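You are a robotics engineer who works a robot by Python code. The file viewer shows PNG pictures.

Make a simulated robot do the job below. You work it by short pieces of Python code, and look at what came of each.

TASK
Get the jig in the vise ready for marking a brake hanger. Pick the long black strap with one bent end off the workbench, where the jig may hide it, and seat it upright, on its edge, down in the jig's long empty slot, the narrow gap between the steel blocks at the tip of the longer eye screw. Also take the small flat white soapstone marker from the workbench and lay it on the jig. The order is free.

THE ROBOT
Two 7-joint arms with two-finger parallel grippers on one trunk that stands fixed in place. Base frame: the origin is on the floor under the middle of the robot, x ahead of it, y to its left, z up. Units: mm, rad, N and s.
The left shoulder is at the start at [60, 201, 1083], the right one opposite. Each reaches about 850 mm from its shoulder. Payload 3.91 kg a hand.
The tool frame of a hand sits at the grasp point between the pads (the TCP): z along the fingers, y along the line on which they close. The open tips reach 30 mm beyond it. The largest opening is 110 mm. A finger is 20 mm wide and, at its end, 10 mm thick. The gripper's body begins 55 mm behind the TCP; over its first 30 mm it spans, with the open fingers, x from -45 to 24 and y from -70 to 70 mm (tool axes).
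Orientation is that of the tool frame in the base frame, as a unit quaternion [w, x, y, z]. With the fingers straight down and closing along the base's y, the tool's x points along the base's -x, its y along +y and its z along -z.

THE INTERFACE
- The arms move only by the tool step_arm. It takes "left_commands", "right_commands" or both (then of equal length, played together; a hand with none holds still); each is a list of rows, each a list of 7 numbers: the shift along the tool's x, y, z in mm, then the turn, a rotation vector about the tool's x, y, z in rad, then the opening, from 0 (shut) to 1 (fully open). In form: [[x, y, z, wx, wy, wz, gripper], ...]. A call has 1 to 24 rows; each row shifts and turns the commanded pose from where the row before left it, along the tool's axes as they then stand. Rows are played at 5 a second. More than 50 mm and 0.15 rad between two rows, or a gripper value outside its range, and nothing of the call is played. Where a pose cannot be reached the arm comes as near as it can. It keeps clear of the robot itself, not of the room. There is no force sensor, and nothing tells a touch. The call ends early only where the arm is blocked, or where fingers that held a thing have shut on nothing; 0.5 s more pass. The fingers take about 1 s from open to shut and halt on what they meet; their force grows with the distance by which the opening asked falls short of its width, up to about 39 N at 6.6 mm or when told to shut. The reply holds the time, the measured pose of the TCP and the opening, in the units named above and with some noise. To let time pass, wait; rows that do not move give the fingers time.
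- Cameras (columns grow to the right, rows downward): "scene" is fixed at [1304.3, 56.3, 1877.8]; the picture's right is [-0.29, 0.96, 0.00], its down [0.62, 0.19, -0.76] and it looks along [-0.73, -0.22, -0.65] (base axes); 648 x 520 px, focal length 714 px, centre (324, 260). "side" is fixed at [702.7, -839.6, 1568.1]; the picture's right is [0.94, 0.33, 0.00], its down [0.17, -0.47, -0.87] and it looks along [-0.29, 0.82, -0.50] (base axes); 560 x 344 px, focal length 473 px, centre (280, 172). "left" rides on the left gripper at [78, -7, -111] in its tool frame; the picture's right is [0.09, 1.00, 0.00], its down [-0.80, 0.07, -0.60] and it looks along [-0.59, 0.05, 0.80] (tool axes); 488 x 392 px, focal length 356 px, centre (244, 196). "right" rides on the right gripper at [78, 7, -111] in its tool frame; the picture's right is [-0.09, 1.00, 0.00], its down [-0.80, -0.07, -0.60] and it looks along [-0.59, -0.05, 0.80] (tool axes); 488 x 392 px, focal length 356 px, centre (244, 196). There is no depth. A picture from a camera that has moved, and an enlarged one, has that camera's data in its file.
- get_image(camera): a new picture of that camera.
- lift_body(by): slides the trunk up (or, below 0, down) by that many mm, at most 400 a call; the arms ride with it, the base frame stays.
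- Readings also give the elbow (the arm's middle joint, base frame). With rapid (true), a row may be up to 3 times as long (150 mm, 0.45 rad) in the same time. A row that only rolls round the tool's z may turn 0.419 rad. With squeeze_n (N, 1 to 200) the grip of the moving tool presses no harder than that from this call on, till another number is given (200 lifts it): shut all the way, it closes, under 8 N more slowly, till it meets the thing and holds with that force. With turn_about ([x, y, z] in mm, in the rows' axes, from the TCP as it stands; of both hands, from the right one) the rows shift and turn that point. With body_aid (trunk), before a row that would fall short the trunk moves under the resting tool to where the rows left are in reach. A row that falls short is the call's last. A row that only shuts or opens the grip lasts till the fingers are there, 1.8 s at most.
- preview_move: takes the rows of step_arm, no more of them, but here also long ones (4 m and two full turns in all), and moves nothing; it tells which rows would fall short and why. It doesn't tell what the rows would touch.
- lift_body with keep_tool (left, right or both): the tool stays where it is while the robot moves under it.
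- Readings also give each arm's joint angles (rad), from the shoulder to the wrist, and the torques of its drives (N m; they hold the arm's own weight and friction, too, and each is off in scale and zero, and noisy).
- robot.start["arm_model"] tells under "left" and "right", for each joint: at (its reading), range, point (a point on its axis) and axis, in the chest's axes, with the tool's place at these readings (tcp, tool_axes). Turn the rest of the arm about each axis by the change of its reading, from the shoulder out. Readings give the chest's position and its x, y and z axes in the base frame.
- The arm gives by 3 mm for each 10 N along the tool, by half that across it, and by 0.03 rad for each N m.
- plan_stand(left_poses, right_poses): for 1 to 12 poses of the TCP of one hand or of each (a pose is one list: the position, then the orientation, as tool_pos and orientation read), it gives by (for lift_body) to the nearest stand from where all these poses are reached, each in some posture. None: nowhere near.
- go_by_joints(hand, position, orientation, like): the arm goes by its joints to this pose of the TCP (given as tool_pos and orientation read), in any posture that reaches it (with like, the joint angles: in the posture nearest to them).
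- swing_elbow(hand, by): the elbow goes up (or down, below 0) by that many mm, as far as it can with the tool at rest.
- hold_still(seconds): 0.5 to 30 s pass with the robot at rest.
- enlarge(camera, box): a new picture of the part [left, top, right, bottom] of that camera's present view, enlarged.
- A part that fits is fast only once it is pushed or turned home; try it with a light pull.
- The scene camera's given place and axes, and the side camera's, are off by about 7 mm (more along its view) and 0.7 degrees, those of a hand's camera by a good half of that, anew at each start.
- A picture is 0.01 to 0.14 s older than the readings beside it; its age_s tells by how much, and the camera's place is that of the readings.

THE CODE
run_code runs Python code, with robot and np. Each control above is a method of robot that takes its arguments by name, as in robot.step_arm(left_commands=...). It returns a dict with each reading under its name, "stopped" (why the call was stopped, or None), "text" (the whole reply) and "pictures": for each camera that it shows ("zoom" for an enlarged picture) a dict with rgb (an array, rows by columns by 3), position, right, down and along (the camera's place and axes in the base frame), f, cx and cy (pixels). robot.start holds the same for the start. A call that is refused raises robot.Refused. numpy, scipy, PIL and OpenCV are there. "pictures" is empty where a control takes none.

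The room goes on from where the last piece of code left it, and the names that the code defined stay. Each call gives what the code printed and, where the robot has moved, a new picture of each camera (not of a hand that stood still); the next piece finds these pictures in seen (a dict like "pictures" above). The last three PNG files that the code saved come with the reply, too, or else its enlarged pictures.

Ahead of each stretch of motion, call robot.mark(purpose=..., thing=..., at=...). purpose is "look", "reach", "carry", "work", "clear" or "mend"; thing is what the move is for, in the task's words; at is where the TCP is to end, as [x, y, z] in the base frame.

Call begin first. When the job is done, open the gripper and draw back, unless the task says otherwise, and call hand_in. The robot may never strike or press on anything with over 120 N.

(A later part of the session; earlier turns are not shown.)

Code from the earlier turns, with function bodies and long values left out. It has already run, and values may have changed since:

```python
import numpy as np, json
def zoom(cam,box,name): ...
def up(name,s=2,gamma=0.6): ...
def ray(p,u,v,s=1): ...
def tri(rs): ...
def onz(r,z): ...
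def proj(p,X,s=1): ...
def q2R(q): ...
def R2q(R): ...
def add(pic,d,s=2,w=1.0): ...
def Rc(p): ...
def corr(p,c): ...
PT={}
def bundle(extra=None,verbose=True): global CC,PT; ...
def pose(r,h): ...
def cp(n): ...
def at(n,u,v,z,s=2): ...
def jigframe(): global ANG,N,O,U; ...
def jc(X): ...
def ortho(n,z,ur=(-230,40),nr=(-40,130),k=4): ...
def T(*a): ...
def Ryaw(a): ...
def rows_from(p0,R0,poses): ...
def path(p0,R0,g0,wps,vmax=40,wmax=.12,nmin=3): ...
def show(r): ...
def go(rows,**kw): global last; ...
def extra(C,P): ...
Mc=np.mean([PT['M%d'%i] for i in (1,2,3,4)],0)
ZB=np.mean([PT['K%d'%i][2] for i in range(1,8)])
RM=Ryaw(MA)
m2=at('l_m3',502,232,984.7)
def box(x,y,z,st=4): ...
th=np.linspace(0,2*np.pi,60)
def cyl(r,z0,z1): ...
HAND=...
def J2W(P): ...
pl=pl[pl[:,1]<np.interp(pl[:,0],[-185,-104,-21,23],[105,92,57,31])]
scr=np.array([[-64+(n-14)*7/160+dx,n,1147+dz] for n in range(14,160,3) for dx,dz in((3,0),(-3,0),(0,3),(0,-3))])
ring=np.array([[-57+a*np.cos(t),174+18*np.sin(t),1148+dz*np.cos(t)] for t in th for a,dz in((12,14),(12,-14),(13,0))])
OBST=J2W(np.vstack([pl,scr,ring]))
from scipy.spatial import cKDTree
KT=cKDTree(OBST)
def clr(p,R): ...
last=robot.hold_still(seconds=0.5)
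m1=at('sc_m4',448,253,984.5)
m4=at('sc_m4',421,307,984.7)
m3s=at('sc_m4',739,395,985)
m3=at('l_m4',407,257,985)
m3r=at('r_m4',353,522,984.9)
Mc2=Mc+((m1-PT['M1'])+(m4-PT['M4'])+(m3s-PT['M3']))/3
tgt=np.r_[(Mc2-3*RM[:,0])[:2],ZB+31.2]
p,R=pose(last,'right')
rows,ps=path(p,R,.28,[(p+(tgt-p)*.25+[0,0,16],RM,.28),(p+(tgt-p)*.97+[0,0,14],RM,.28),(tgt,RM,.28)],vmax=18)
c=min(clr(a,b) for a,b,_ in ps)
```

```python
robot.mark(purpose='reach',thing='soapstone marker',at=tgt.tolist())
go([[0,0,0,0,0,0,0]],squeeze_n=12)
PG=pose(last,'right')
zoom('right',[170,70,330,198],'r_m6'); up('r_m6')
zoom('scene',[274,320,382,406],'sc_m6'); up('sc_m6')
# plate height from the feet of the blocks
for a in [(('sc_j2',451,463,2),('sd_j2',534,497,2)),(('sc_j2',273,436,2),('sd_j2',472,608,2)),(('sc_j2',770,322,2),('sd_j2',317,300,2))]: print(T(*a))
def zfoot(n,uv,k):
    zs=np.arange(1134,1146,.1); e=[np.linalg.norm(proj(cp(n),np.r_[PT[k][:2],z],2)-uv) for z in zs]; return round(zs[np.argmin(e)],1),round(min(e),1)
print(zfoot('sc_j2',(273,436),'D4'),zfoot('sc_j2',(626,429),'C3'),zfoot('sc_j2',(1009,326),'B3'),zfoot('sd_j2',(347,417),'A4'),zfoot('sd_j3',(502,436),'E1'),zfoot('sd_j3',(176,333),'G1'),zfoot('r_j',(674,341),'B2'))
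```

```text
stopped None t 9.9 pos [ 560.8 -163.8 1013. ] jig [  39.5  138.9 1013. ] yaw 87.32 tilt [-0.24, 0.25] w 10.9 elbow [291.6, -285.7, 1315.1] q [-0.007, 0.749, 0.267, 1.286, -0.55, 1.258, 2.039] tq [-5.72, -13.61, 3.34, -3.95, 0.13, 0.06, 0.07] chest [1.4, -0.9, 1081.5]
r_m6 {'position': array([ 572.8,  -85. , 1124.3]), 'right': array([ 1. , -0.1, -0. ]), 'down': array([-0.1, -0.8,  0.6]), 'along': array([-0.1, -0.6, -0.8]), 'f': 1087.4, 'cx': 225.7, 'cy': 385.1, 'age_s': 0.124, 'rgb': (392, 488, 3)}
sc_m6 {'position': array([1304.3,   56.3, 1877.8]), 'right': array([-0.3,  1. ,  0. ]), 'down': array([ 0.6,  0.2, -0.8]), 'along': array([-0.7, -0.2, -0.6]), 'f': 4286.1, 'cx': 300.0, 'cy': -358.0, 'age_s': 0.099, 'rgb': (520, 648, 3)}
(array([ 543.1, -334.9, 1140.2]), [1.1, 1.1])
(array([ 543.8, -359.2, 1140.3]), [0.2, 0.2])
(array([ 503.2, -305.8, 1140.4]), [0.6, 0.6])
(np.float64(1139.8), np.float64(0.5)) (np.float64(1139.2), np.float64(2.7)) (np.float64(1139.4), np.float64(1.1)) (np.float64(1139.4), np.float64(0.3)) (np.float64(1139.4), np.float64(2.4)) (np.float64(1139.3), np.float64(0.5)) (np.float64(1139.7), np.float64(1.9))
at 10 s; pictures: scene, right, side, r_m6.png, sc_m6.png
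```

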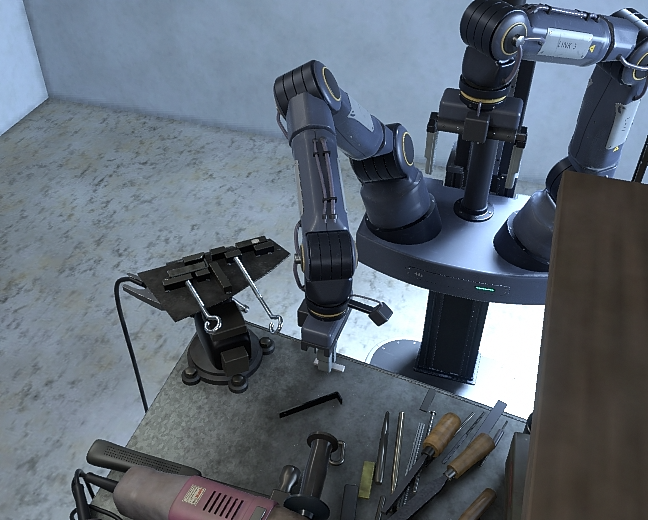

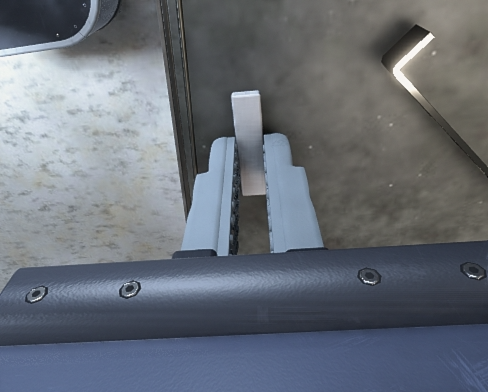

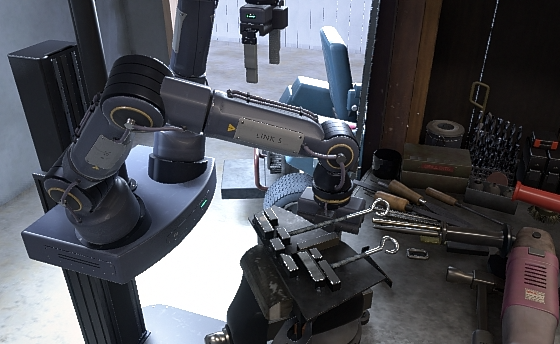

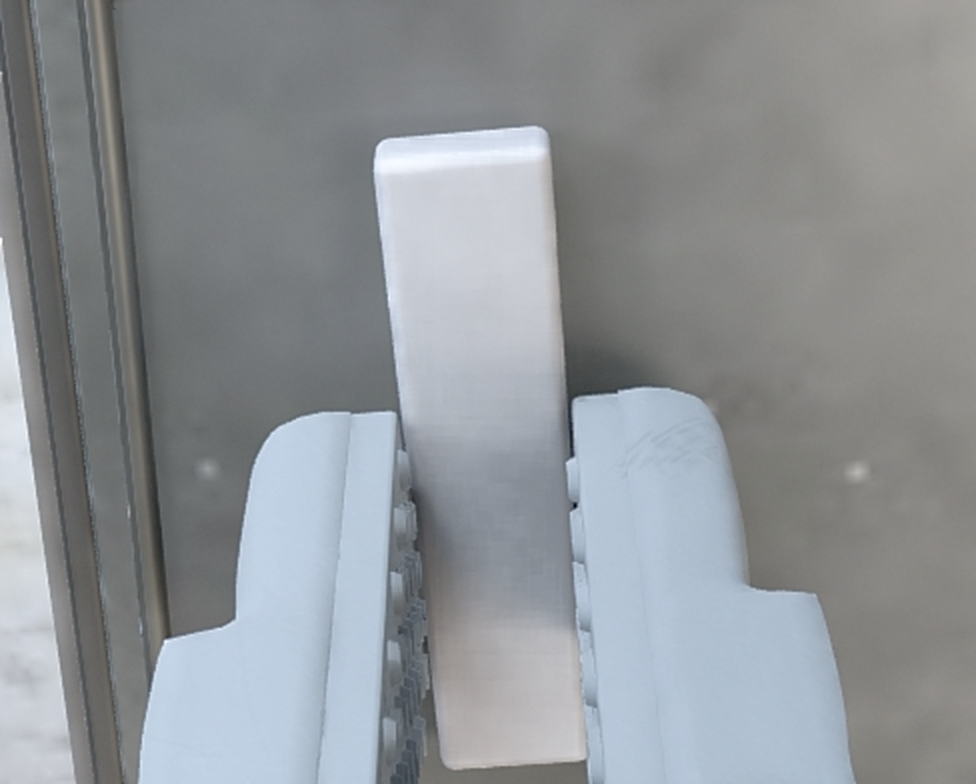

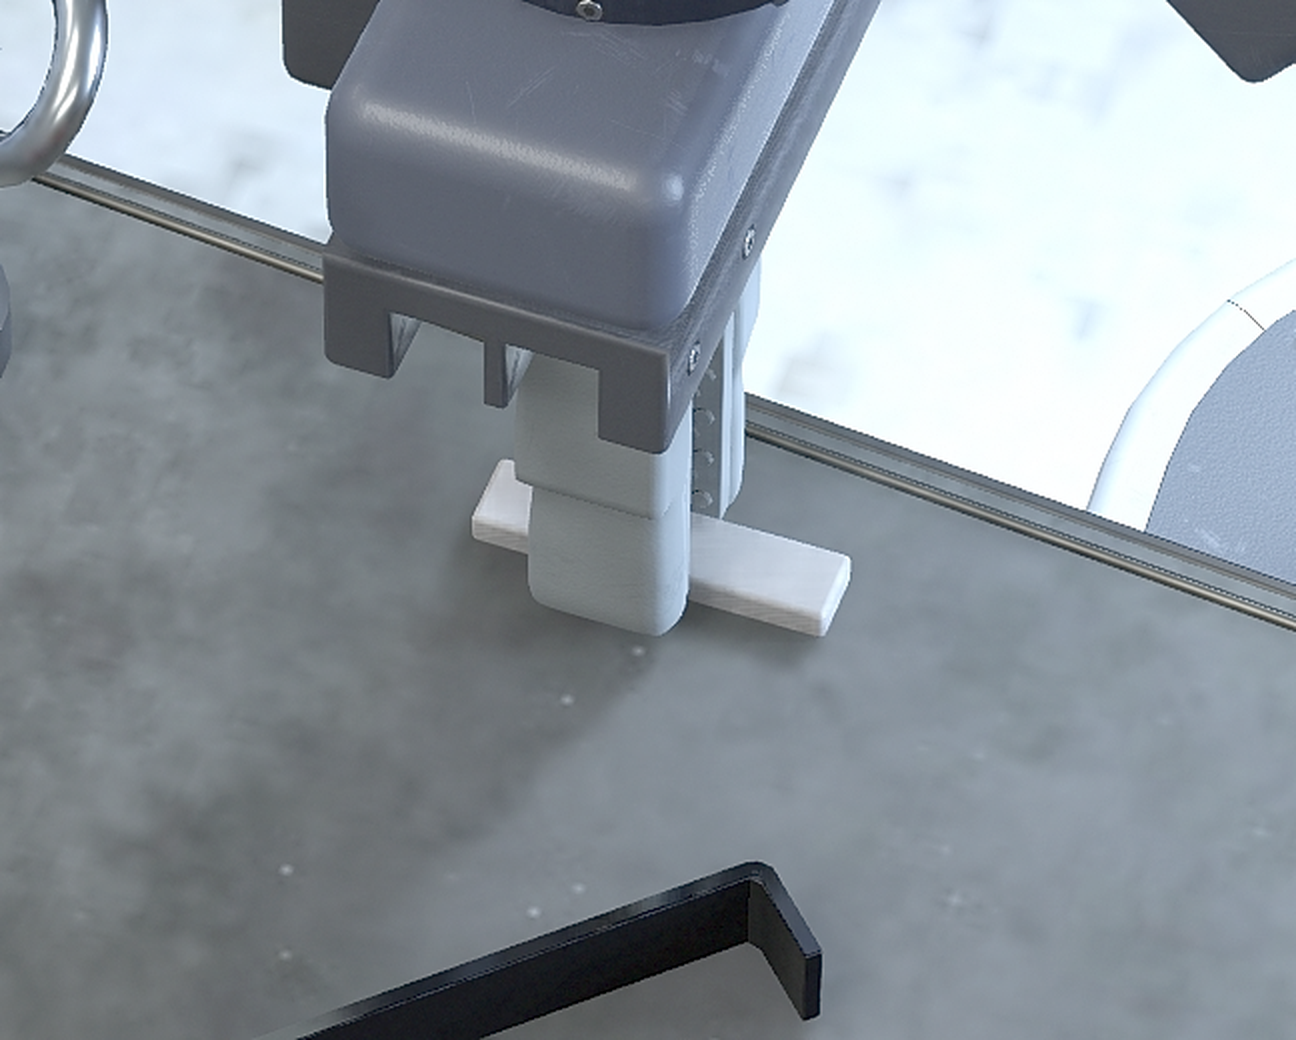

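```python
ZP=1139.5
p,R=pose(last,'right'); RP=Ryaw(ANG+15)
place=O-33*U+40*N+[0,0,ZP+31.9]
tgt=place+[0,0,12]
rows,ps=path(p,R,0,[(p+[-1,0,50],Ryaw(90),0),(np.array([553,-178,1150.]),Ryaw(112),0),(np.array([543,-228,1200.]),Ryaw(134),0),(tgt+[0,3,10],RP,0),(tgt,RP,0)],vmax=32)
c=min(clr(a,b) for a,b,_ in ps); TIP=box((-25,32),(-16,16),(0,32),3)
print(len(rows),c,[round(KT.query(a+TIP@b.T)[0].min()) for a,b,_ in ps]); print([jc(a) for a,_,_ in ps])
pv=robot.preview_move(right_commands=rows)['text']; print(pv)
if 'would fall short' not in pv and c>15:
    robot.mark(purpose='carry',thing='soapstone marker',at=place.tolist())
    go(rows); print(tgt)
    PJ1=pose(last,'right')
    zoom('right',[80,50,340,258],'r_p1'); up('r_p1')
    zoom('scene',[190,225,298,311],'sc_p1'); up('sc_p1')
    zoom('side',[243,190,343,252],'sd_p1'); up('sd_p1')
```

```text
12 28.27139585674262 [126, 103, 82, 67, 61, 54, 42, 29, 17, 13, 8, 2]
[array([  39.6,  138.8, 1027.6]), array([  40. ,  138.3, 1055.7]), array([  40. ,  136.8, 1084.7]), array([  38.5,  132.8, 1113. ]), array([  35.7,  127.2, 1138.2]), array([  31.9,  120.5, 1158.8]), array([  24.2,  110.4, 1179. ]), array([  13.5,   97. , 1194.7]), array([   0.7,   80.9, 1200. ]), array([ -20. ,   54.3, 1197.5]), array([ -30.8,   41.9, 1193.4]), array([ -33. ,   40. , 1183.4])]
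every row is in reach
stopped None t 12.8 pos [ 535.8 -284.4 1185.6] jig [ -35.2   41.  1185.6] yaw 145.92 tilt [-0.07, -0.22] w 10.9 elbow [229.1, -331.8, 1342.3] q [0.202, 0.538, 0.492, 0.998, -0.597, 1.723, 0.759] tq [-5.36, -12.93, 3.03, -5.05, -0.03, 0.14, 0.06] chest [1.3, -1.1, 1081.7]
[ 533.6 -283.4 1183.4]
r_p1 {'position': array([ 473.5, -233.3, 1295. ]), 'right': array([ 0.6,  0.8, -0. ]), 'down': array([ 0.6, -0.5,  0.6]), 'along': array([ 0.5, -0.4, -0.8]), 'f': 669.2, 'cx': 307.8, 'cy': 274.8, 'age_s': 0.118, 'rgb': (392, 488, 3)}
sc_p1 {'position': array([1304.3,   56.3, 1877.8]), 'right': array([-0.3,  1. ,  0. ]), 'down': array([ 0.6,  0.2, -0.8]), 'along': array([-0.7, -0.2, -0.6]), 'f': 4286.1, 'cx': 804.0, 'cy': 212.0, 'age_s': 0.127, 'rgb': (520, 648, 3)}
sd_p1 {'position': array([ 702.7, -839.6, 1568.1]), 'right': array([0.9, 0.3, 0. ]), 'down': array([ 0.2, -0.5, -0.9]), 'along': array([-0.3,  0.8, -0.5]), 'f': 2622.0, 'cx': 207.9, 'cy': -99.9, 'age_s': 0.1, 'rgb': (344, 560, 3)}
at 13 s; pictures: scene, right, side, r_p1.png, sc_p1.png, sd_p1.png
```

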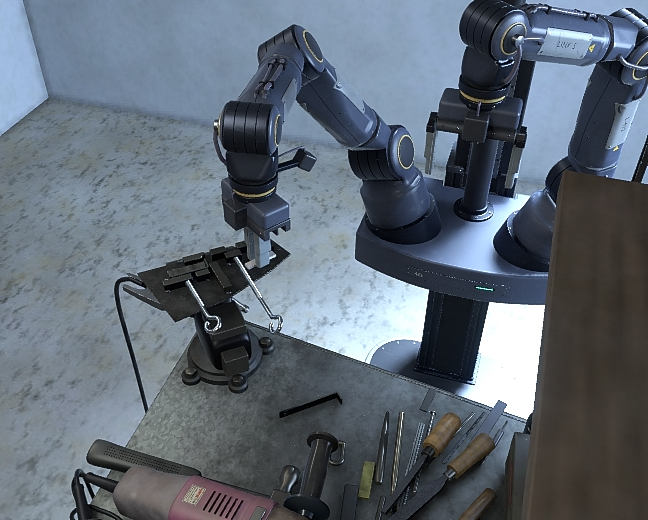

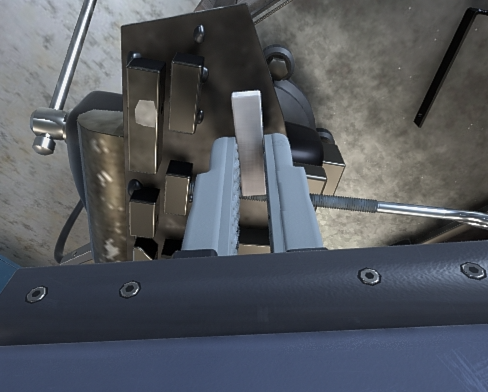

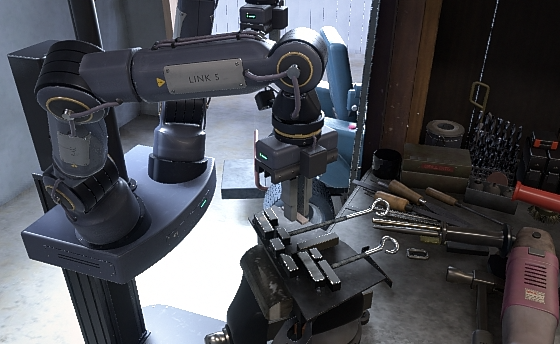

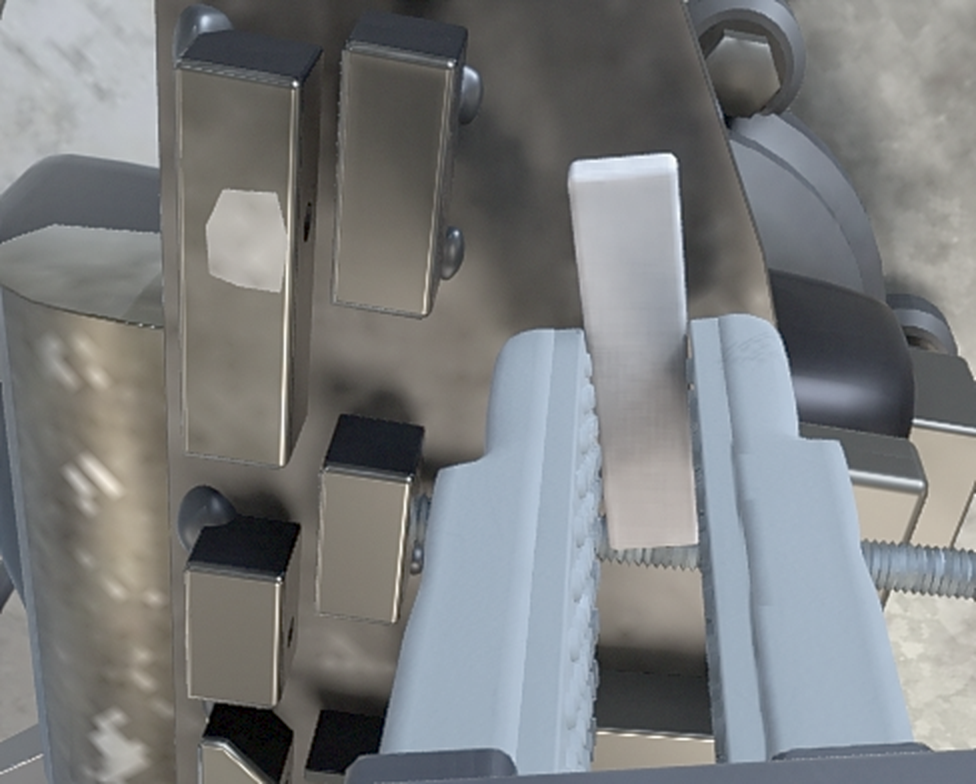

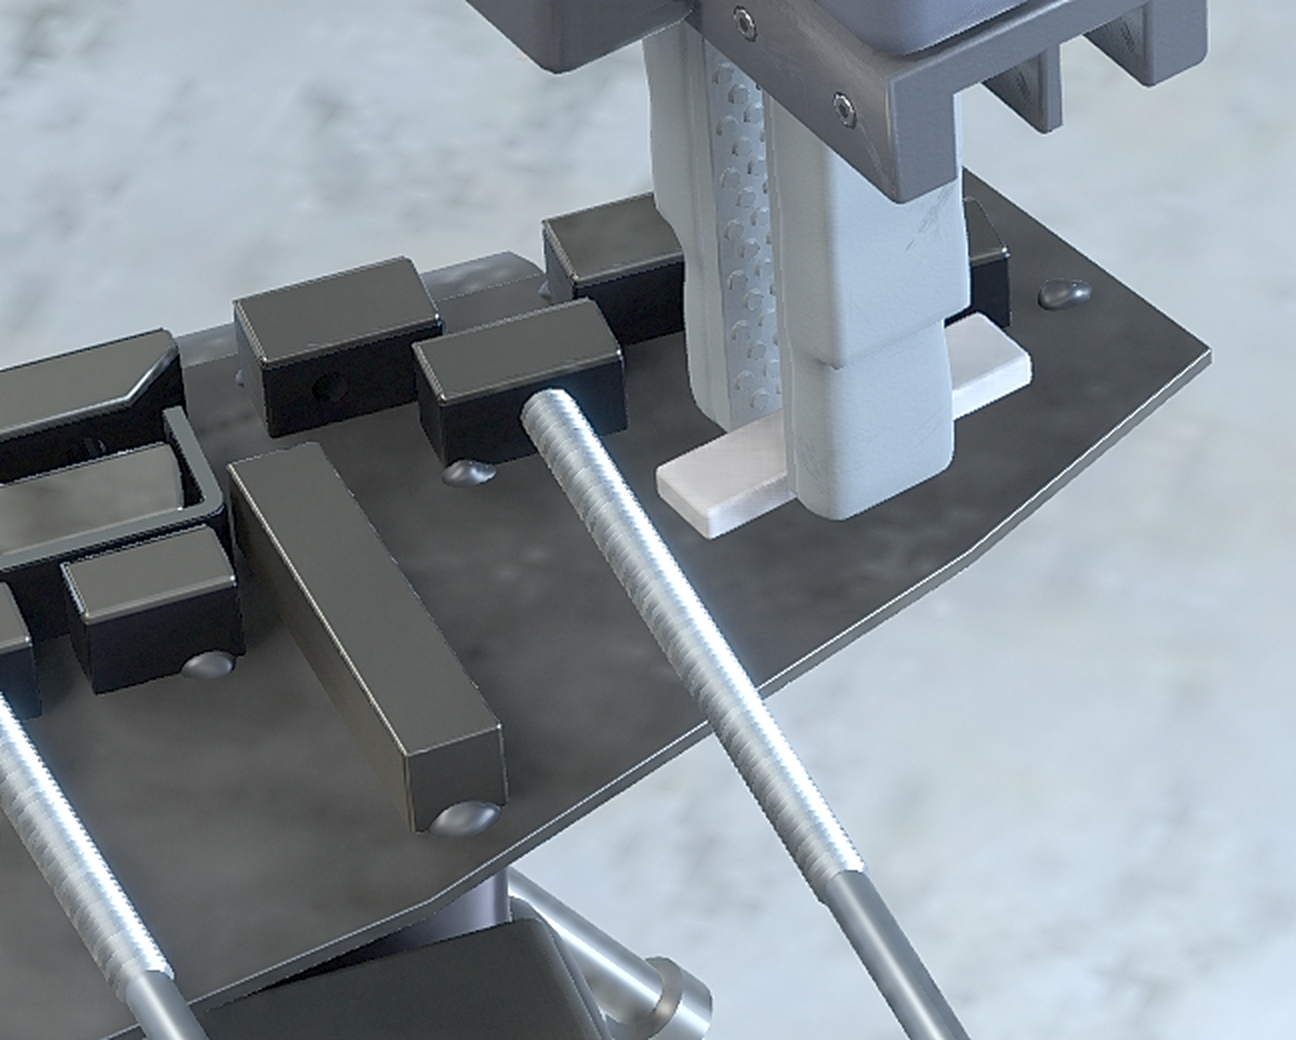

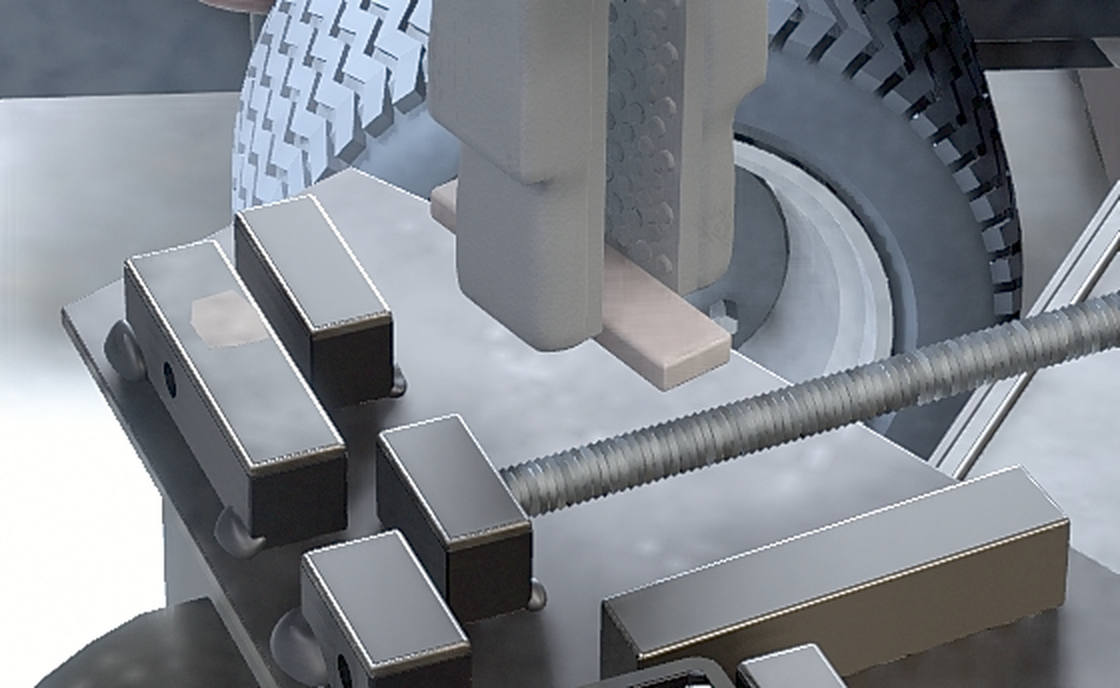

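```python
for a in [(('sc_p1',710,540,2),('sd_p1',730,361,2)),(('sc_p1',709,513,2),('sd_p1',730,332,2)),(('sc_p1',655,469,2),('sd_p1',665,362,2)),(('sc_p1',657,495,2),('sd_p1',665,392,2))]:
    X,e=T(*a); print(jc(X),e,PJ1[1].T@(X-PJ1[0]))
hp=dict(A1=(185,457),A2=(178,67),A3=(298,84),A4=(283,467),B1=(333,303),B2=(343,48),B3=(454,63),B4=(428,317),C1=(316,615),C2=(321,468),C3=(411,480),C4=(399,622),D1=(188,697),D2=(187,566),D3=(281,577),D4=(277,705))
for k,uv in hp.items(): print(k,jc(at('r_p1',*uv,PT[k][2]))-jc(PT[k]),end='; ')
p,R=PJ1; w=last['right_width']/2+.6
print()
for n in ['r_p1','sc_p1','sd_p1']:
    print(n,[(x,y,proj(cp(n),p+R@[9.75*x,w*y,30],2).round().tolist()) for x in(-1,1) for y in (-1,1)])
zoom('right',[110,5,240,110],'r_p2'); up('r_p2')
zoom('right',[110,130,240,235],'r_p3'); up('r_p3')
zoom('right',[328,0,488,135],'r_p4'); up('r_p4')
```

```text
[ -54.5   51.9 1151.3] [0.1, 0.1] [-21.4   5.7  34.3]
[ -54.3   51.9 1155.8] [0.0, 0.0] [-21.2   5.7  29.8]
[ -57.8   41.1 1156.1] [0.2, 0.2] [-21.8  -5.6  29.6]
[ -57.9   41.1 1151.4] [0.0, 0.0] [-21.9  -5.6  34.2]
A1 [0.9 0.1 0. ]; A2 [1.  0.1 0. ]; A3 [ 1.  -0.3  0. ]; A4 [ 1.4 -0.7  0. ]; B1 [ 1.3 -0.2  0. ]; B2 [ 0.8 -0.4  0. ]; B3 [ 1.  -0.3  0. ]; B4 [ 1.1 -0.3  0. ]; C1 [ 1.2 -0.2  0. ]; C2 [ 1.4 -0.5  0. ]; C3 [ 1.  -0.4  0. ]; C4 [ 1.6 -0.2  0. ]; D1 [ 1.4 -0.1  0. ]; D2 [ 1.7 -0.1  0. ]; D3 [ 1.4 -0.6  0. ]; D4 [ 1.7 -0.5  0. ]; 
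r_p1 [(-1, -1, [605.0, 483.0]), (-1, 1, [701.0, 476.0]), (1, -1, [589.0, 344.0]), (1, 1, [692.0, 336.0])]
sc_p1 [(-1, -1, [732.0, 430.0]), (-1, 1, [785.0, 480.0]), (1, -1, [857.0, 370.0]), (1, 1, [911.0, 419.0])]
sd_p1 [(-1, -1, [606.0, 324.0]), (-1, 1, [677.0, 292.0]), (1, -1, [516.0, 255.0]), (1, 1, [586.0, 225.0])]
r_p2 {'position': array([ 473.5, -233.3, 1295. ]), 'right': array([ 0.6,  0.8, -0. ]), 'down': array([ 0.6, -0.5,  0.6]), 'along': array([ 0.5, -0.4, -0.8]), 'f': 1331.0, 'cx': 501.6, 'cy': 713.1, 'age_s': 0.118, 'rgb': (392, 488, 3)}
r_p3 {'position': array([ 473.5, -233.3, 1295. ]), 'right': array([ 0.6,  0.8, -0. ]), 'down': array([ 0.6, -0.5,  0.6]), 'along': array([ 0.5, -0.4, -0.8]), 'f': 1331.0, 'cx': 501.6, 'cy': 246.4, 'age_s': 0.118, 'rgb': (392, 488, 3)}
r_p4 {'position': array([ 473.5, -233.3, 1295. ]), 'right': array([ 0.6,  0.8, -0. ]), 'down': array([ 0.6, -0.5,  0.6]), 'along': array([ 0.5, -0.4, -0.8]), 'f': 1035.2, 'cx': -220.5, 'cy': 569.1, 'age_s': 0.118, 'rgb': (392, 488, 3)}
at 13 s; pictures: r_p2.png, r_p3.png, r_p4.png
```

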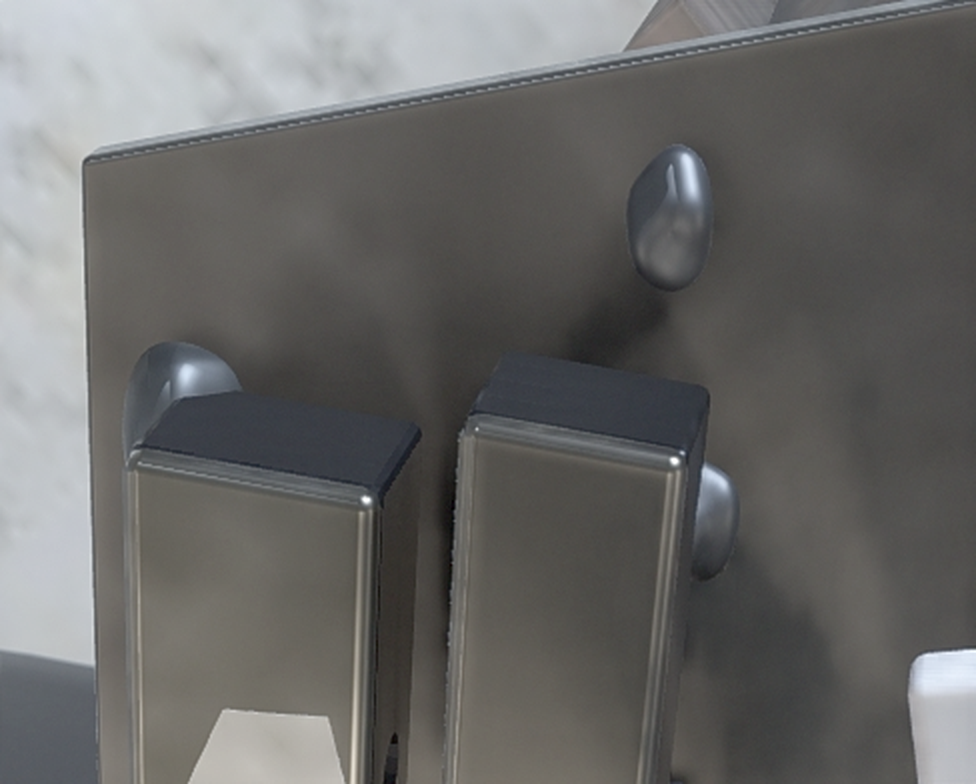

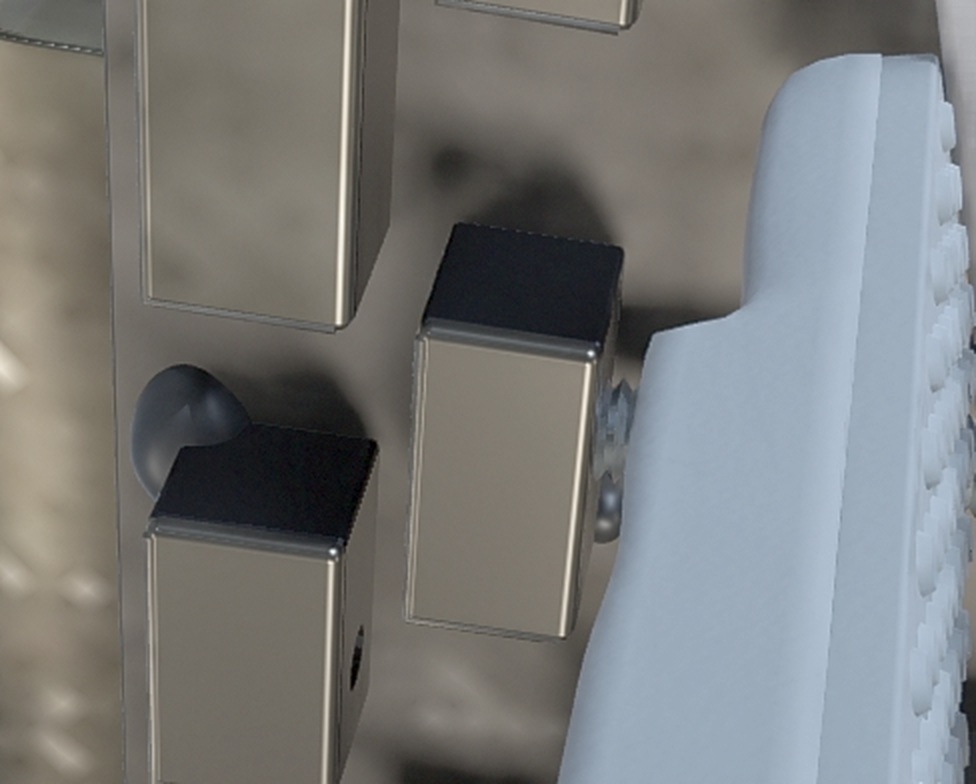

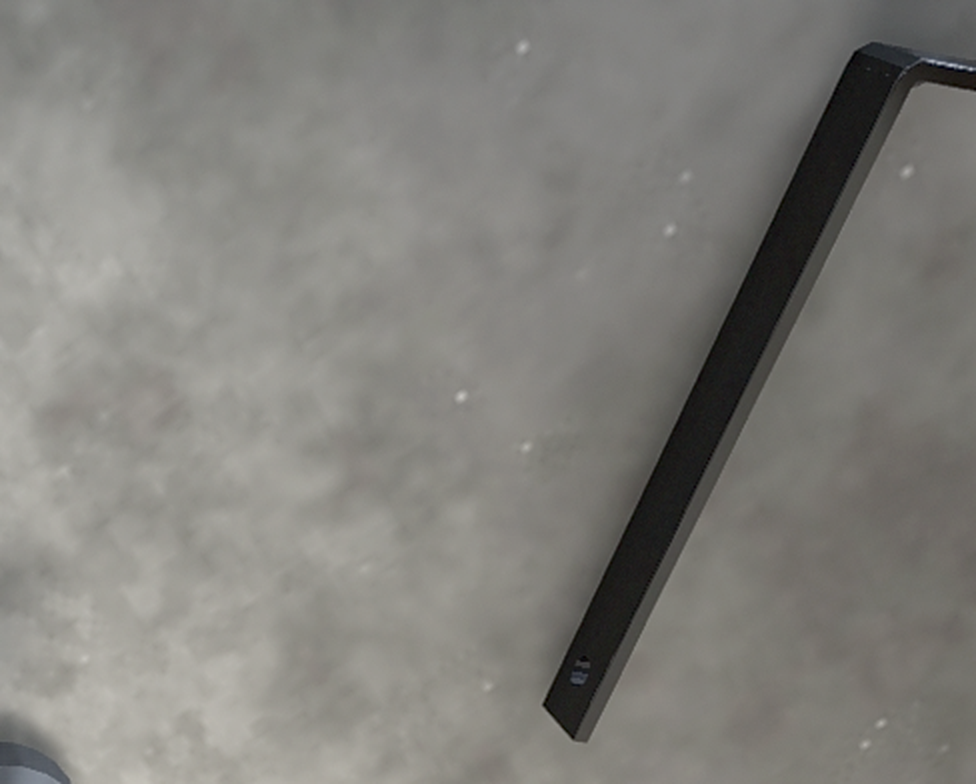

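```python
p,R=pose(last,'right'); tgt=p+3*U-1.5*N+[0,0,-12.6]
rows,ps=path(p,R,0,[(tgt,R,0)],vmax=7)
robot.mark(purpose='carry',thing='soapstone marker',at=tgt.tolist())
go(rows); print(tgt)
zoom('scene',[190,225,298,311],'sc_p5'); up('sc_p5')
zoom('side',[243,190,343,252],'sd_p5'); up('sd_p5')
```

```text
stopped None t 13.6 pos [ 532.3 -282.3 1173. ] jig [ -31.3   39.7 1173. ] yaw 145.81 tilt [0.01, -0.36] w 10.9 elbow [227.6, -338.3, 1349.4] q [0.216, 0.524, 0.489, 1.059, -0.586, 1.677, 0.775] tq [-3.76, -11.44, 2.61, -3.78, 0.11, 0.29, -0.05] chest [1.2, -1.1, 1081.8]
[ 532.7 -283.1 1173. ]
sc_p5 {'position': array([1304.3,   56.3, 1877.8]), 'right': array([-0.3,  1. ,  0. ]), 'down': array([ 0.6,  0.2, -0.8]), 'along': array([-0.7, -0.2, -0.6]), 'f': 4286.1, 'cx': 804.0, 'cy': 212.0, 'age_s': 0.13, 'rgb': (520, 648, 3)}
sd_p5 {'position': array([ 702.7, -839.6, 1568.1]), 'right': array([0.9, 0.3, 0. ]), 'down': array([ 0.2, -0.5, -0.9]), 'along': array([-0.3,  0.8, -0.5]), 'f': 2622.0, 'cx': 207.9, 'cy': -99.9, 'age_s': 0.103, 'rgb': (344, 560, 3)}
at 14 s; pictures: scene, right, side, sc_p5.png, sd_p5.png
```

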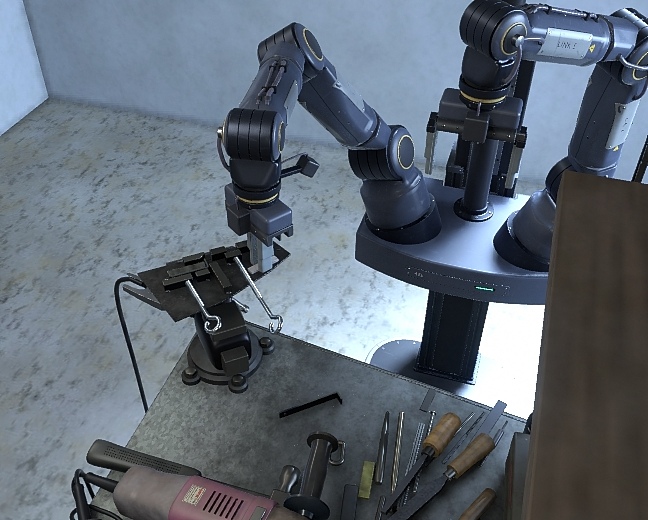

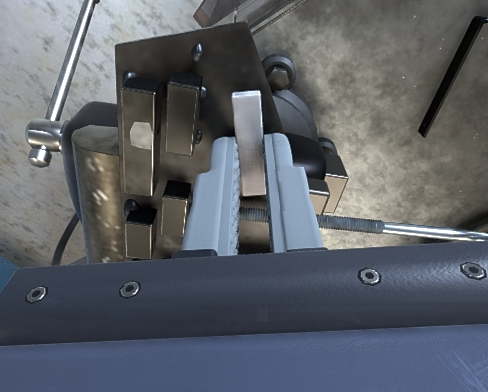

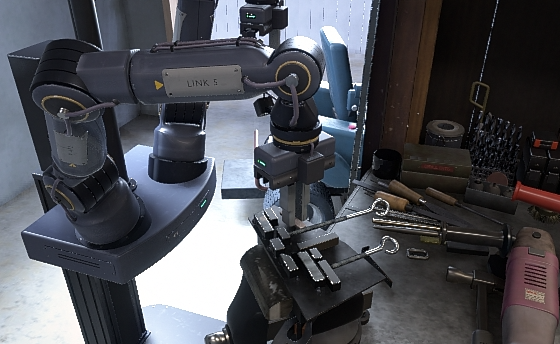

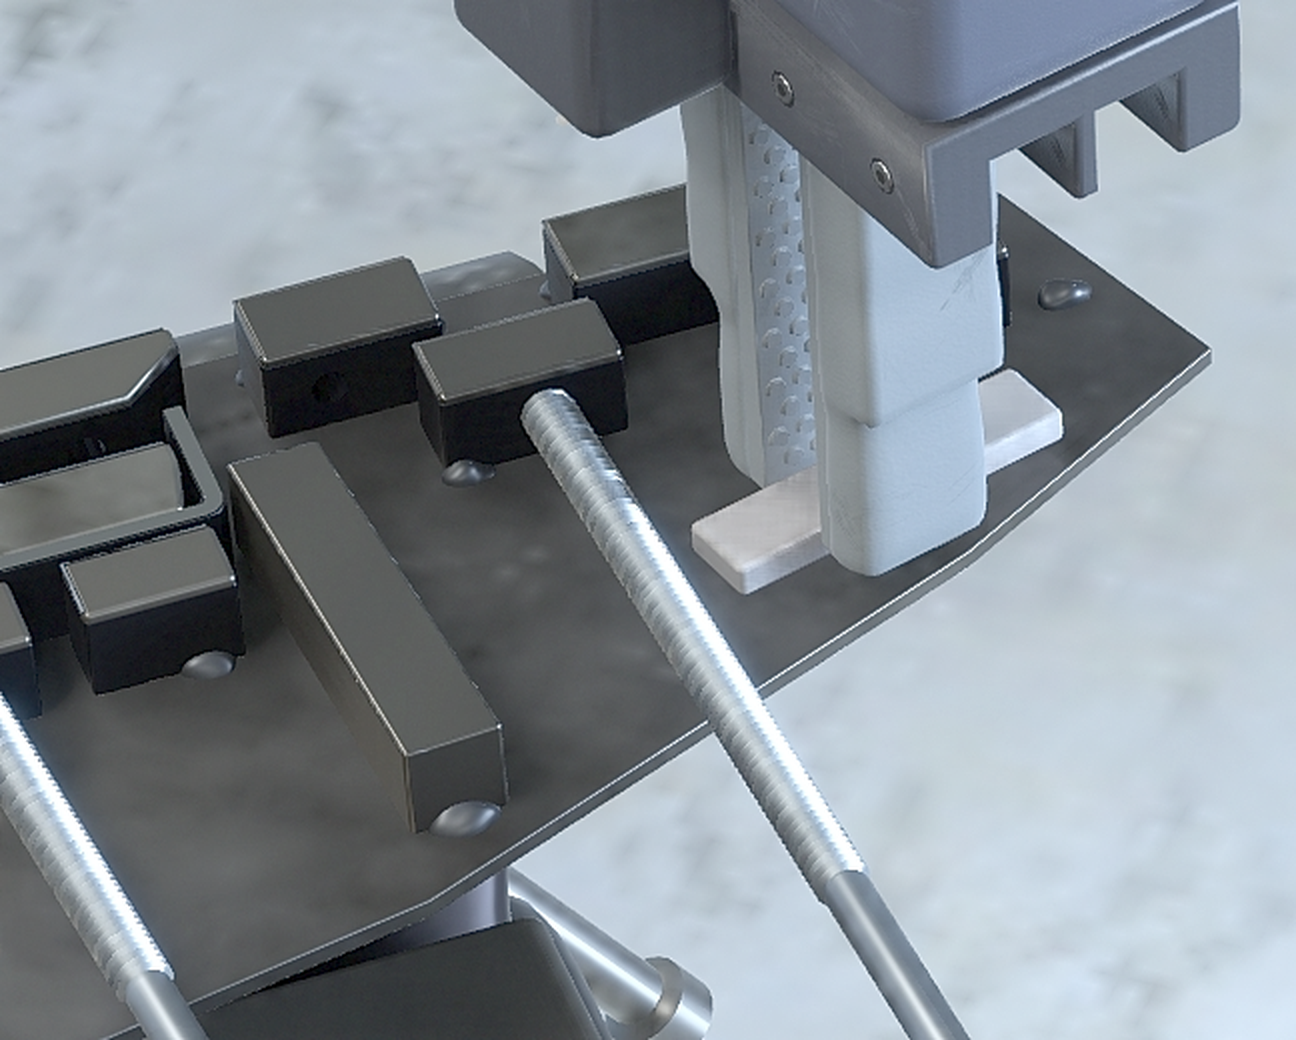

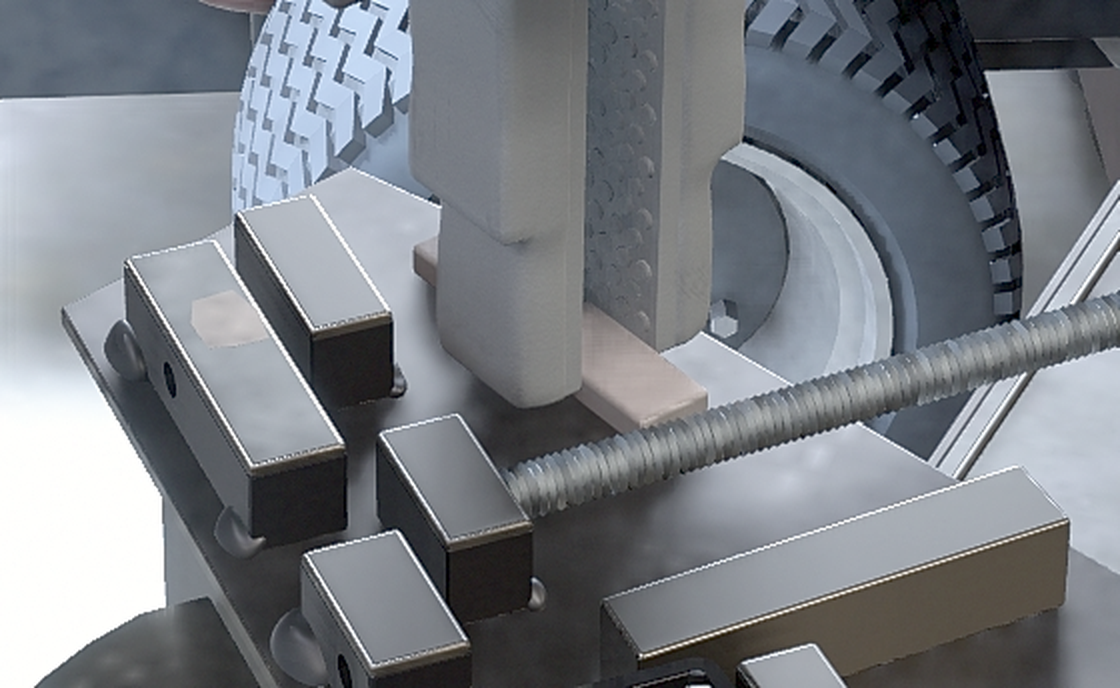

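```python
for a in [(('sc_p5',744,568,2),('sd_p5',707,390,2)),(('sc_p5',691,524,2),('sd_p5',642,420,2))]:
    X,e=T(*a); print(jc(X),e)
Sm=(PT['S1']+PT['S2'])/2
c=np.mean([at(n,*uv,993.2) for n,uv in (('sc_s',(640,333)),('sc_s',(645,344)))],0)
d=c-Sm; SA=np.degrees(np.arctan2(d[1],d[0])); RS=Ryaw(SA); print(Sm,c,SA,RS.T@(PT['S3']-Sm),RS.T@(PT['S4']-Sm))
for n,a,b in (('r_s',(143,511),(644,171)),('r_p4',(543,705),(855,52))):
    d=at(n,*b,980.2)-at(n,*a,980.2); print(n,np.degrees(np.arctan2(d[1],d[0])),at(n,*a,980.2))
p,R=pose(last,'right')
for L in (62,68,72):
    g=np.r_[(Sm+L*RS[:,0])[:2],1017.5]; print(L,jc(g),[round(clr(g+[0,0,dz],RS),1) for dz in (0,10,20,40,60)])
G=np.r_[(Sm+70*RS[:,0])[:2],1017.5]; pre=G+[0,0,16]+3*U
rows,ps=path(p,R,.16,[(p+[0,0,22],R,.16),(O+10*U+100*N+[0,0,1180],Ryaw(140),.18),(O+22*U+185*N+[0,0,1085],RS,.2),(pre,RS,.2)],vmax=32)
print(len(rows),[round(clr(a,b)) for a,b,_ in ps]); print([jc(a) for a,_,_ in ps])
print(robot.preview_move(right_commands=rows)['text'])
```

```text
[ -50.    50.8 1143.9] [0.2, 0.2]
[ -53.3   40.  1144. ] [0.1, 0.1]
[ 683.7 -201.1  993.1] [ 622.9 -133.6  993.2] 132.0083681014086 [98.8 15.8 -0.1] [96.7 15.9 -0.4]
r_s 131.92927492894376 [ 683.  -201.8  980.2]
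r_p4 131.706391321312 [ 681.7 -202.   980.2]
62 [  -7.3  206.1 1017.5] [np.float64(7.0), np.float64(6.9), np.float64(1.0), np.float64(0.6), np.float64(0.6)]
68 [  -1.3  206.  1017.5] [np.float64(12.2), np.float64(8.4), np.float64(2.1), np.float64(1.6), np.float64(1.6)]
72 [   2.7  205.9 1017.5] [np.float64(15.7), np.float64(9.1), np.float64(5.6), np.float64(4.7), np.float64(4.7)]
11 [92, 96, 89, 80, 66, 44, 28, 20, 11, 7, 6]
[array([ -31.3,   39.7, 1190.5]), array([ -25.6,   47.2, 1193.6]), array([  -4.3,   76.6, 1187.3]), array([  11.6,  103.5, 1178.3]), array([  20.1,  126. , 1162.4]), array([  26. ,  149. , 1139.4]), array([  27.4,  169.4, 1112.8]), array([  22.6,  184.3, 1086.6]), array([  13.3,  195. , 1060.9]), array([   7. ,  202.3, 1042.8]), array([   3.7,  206. , 1033.5])]
every row is in reach
at 14 s; pictures: scene, side
```

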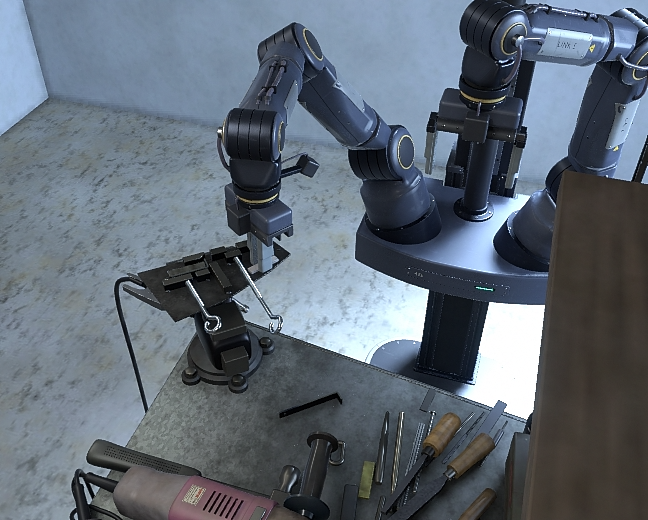

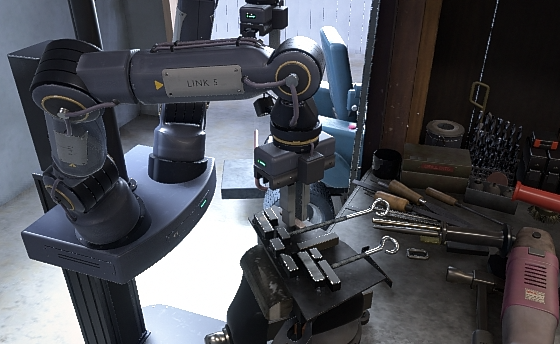

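```python
SA=131.9; RS=Ryaw(SA)
G=np.r_[(Sm+71*RS[:,0])[:2],1017.8]; pre=G+[0,0,16]+13*U
rows,ps=path(p,R,.16,[(p+[0,0,22],R,.16),(O+14*U+100*N+[0,0,1180],Ryaw(140),.18),(O+28*U+185*N+[0,0,1085],RS,.18),(pre,RS,.18)],vmax=30)
print(len(rows),[round(clr(a,b)) for a,b,_ in ps])
robot.mark(purpose='clear',thing='soapstone marker',at=p.tolist())
go([[0,0,0,0,0,0,.16]])
if last['right_width']>15:
    robot.mark(purpose='reach',thing='long black strap with one bent end',at=pre.tolist())
    go(rows); print(pre)
    PS1=pose(last,'right')
    zoom('right',[150,60,350,260],'r_s1'); up('r_s1')
    zoom('scene',[244,285,404,425],'sc_s1'); up('sc_s1')
    zoom('side',[320,170,440,295],'sd_s1'); up('sd_s1')
```

```text
12 [91, 96, 91, 84, 74, 59, 41, 30, 25, 20, 17, 16]
stopped None t 14.7 pos [ 532.  -282.4 1171. ] jig [ -31.2   39.4 1171. ] yaw 145.81 tilt [0.01, -0.36] w 17.5 elbow [225.3, -334.2, 1345.5] q [0.22, 0.522, 0.489, 1.068, -0.585, 1.672, 0.777] tq [-5.05, -13.41, 3.49, -4.75, 0.06, -0.03, 0.06] chest [2.0, -0.2, 1082.1]
stopped None t 17.5 pos [ 627.7 -135.9 1031.8] jig [  16.7  207.7 1031.8] yaw 132.10 tilt [-0.31, 0.14] w 20.4 elbow [337.5, -255.5, 1264.6] q [-0.044, 0.974, 0.393, 0.86, -0.656, 1.485, 1.23] tq [-6.29, -16.99, 3.35, -4.54, 0.03, -0.06, 0.04] chest [2.5, 0.2, 1082.0]
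[ 627.7 -138.5 1033.8]
r_s1 {'position': array([ 581.4,  -71.9, 1143.9]), 'right': array([ 0.8,  0.6, -0. ]), 'down': array([ 0.5, -0.6,  0.6]), 'along': array([ 0.4, -0.5, -0.8]), 'f': 698.8, 'cx': 232.2, 'cy': 266.6, 'age_s': 0.12, 'rgb': (392, 488, 3)}
sc_s1 {'position': array([1304.3,   56.3, 1877.8]), 'right': array([-0.3,  1. ,  0. ]), 'down': array([ 0.6,  0.2, -0.8]), 'along': array([-0.7, -0.2, -0.6]), 'f': 2653.3, 'cx': 324.0, 'cy': -92.9, 'age_s': 0.128, 'rgb': (520, 648, 3)}
sd_s1 {'position': array([ 702.7, -839.6, 1568.1]), 'right': array([0.9, 0.3, 0. ]), 'down': array([ 0.2, -0.5, -0.9]), 'along': array([-0.3,  0.8, -0.5]), 'f': 1300.5, 'cx': 4.8, 'cy': 5.5, 'age_s': 0.102, 'rgb': (344, 560, 3)}
at 18 s; pictures: scene, right, side, r_s1.png, sc_s1.png, sd_s1.png
```

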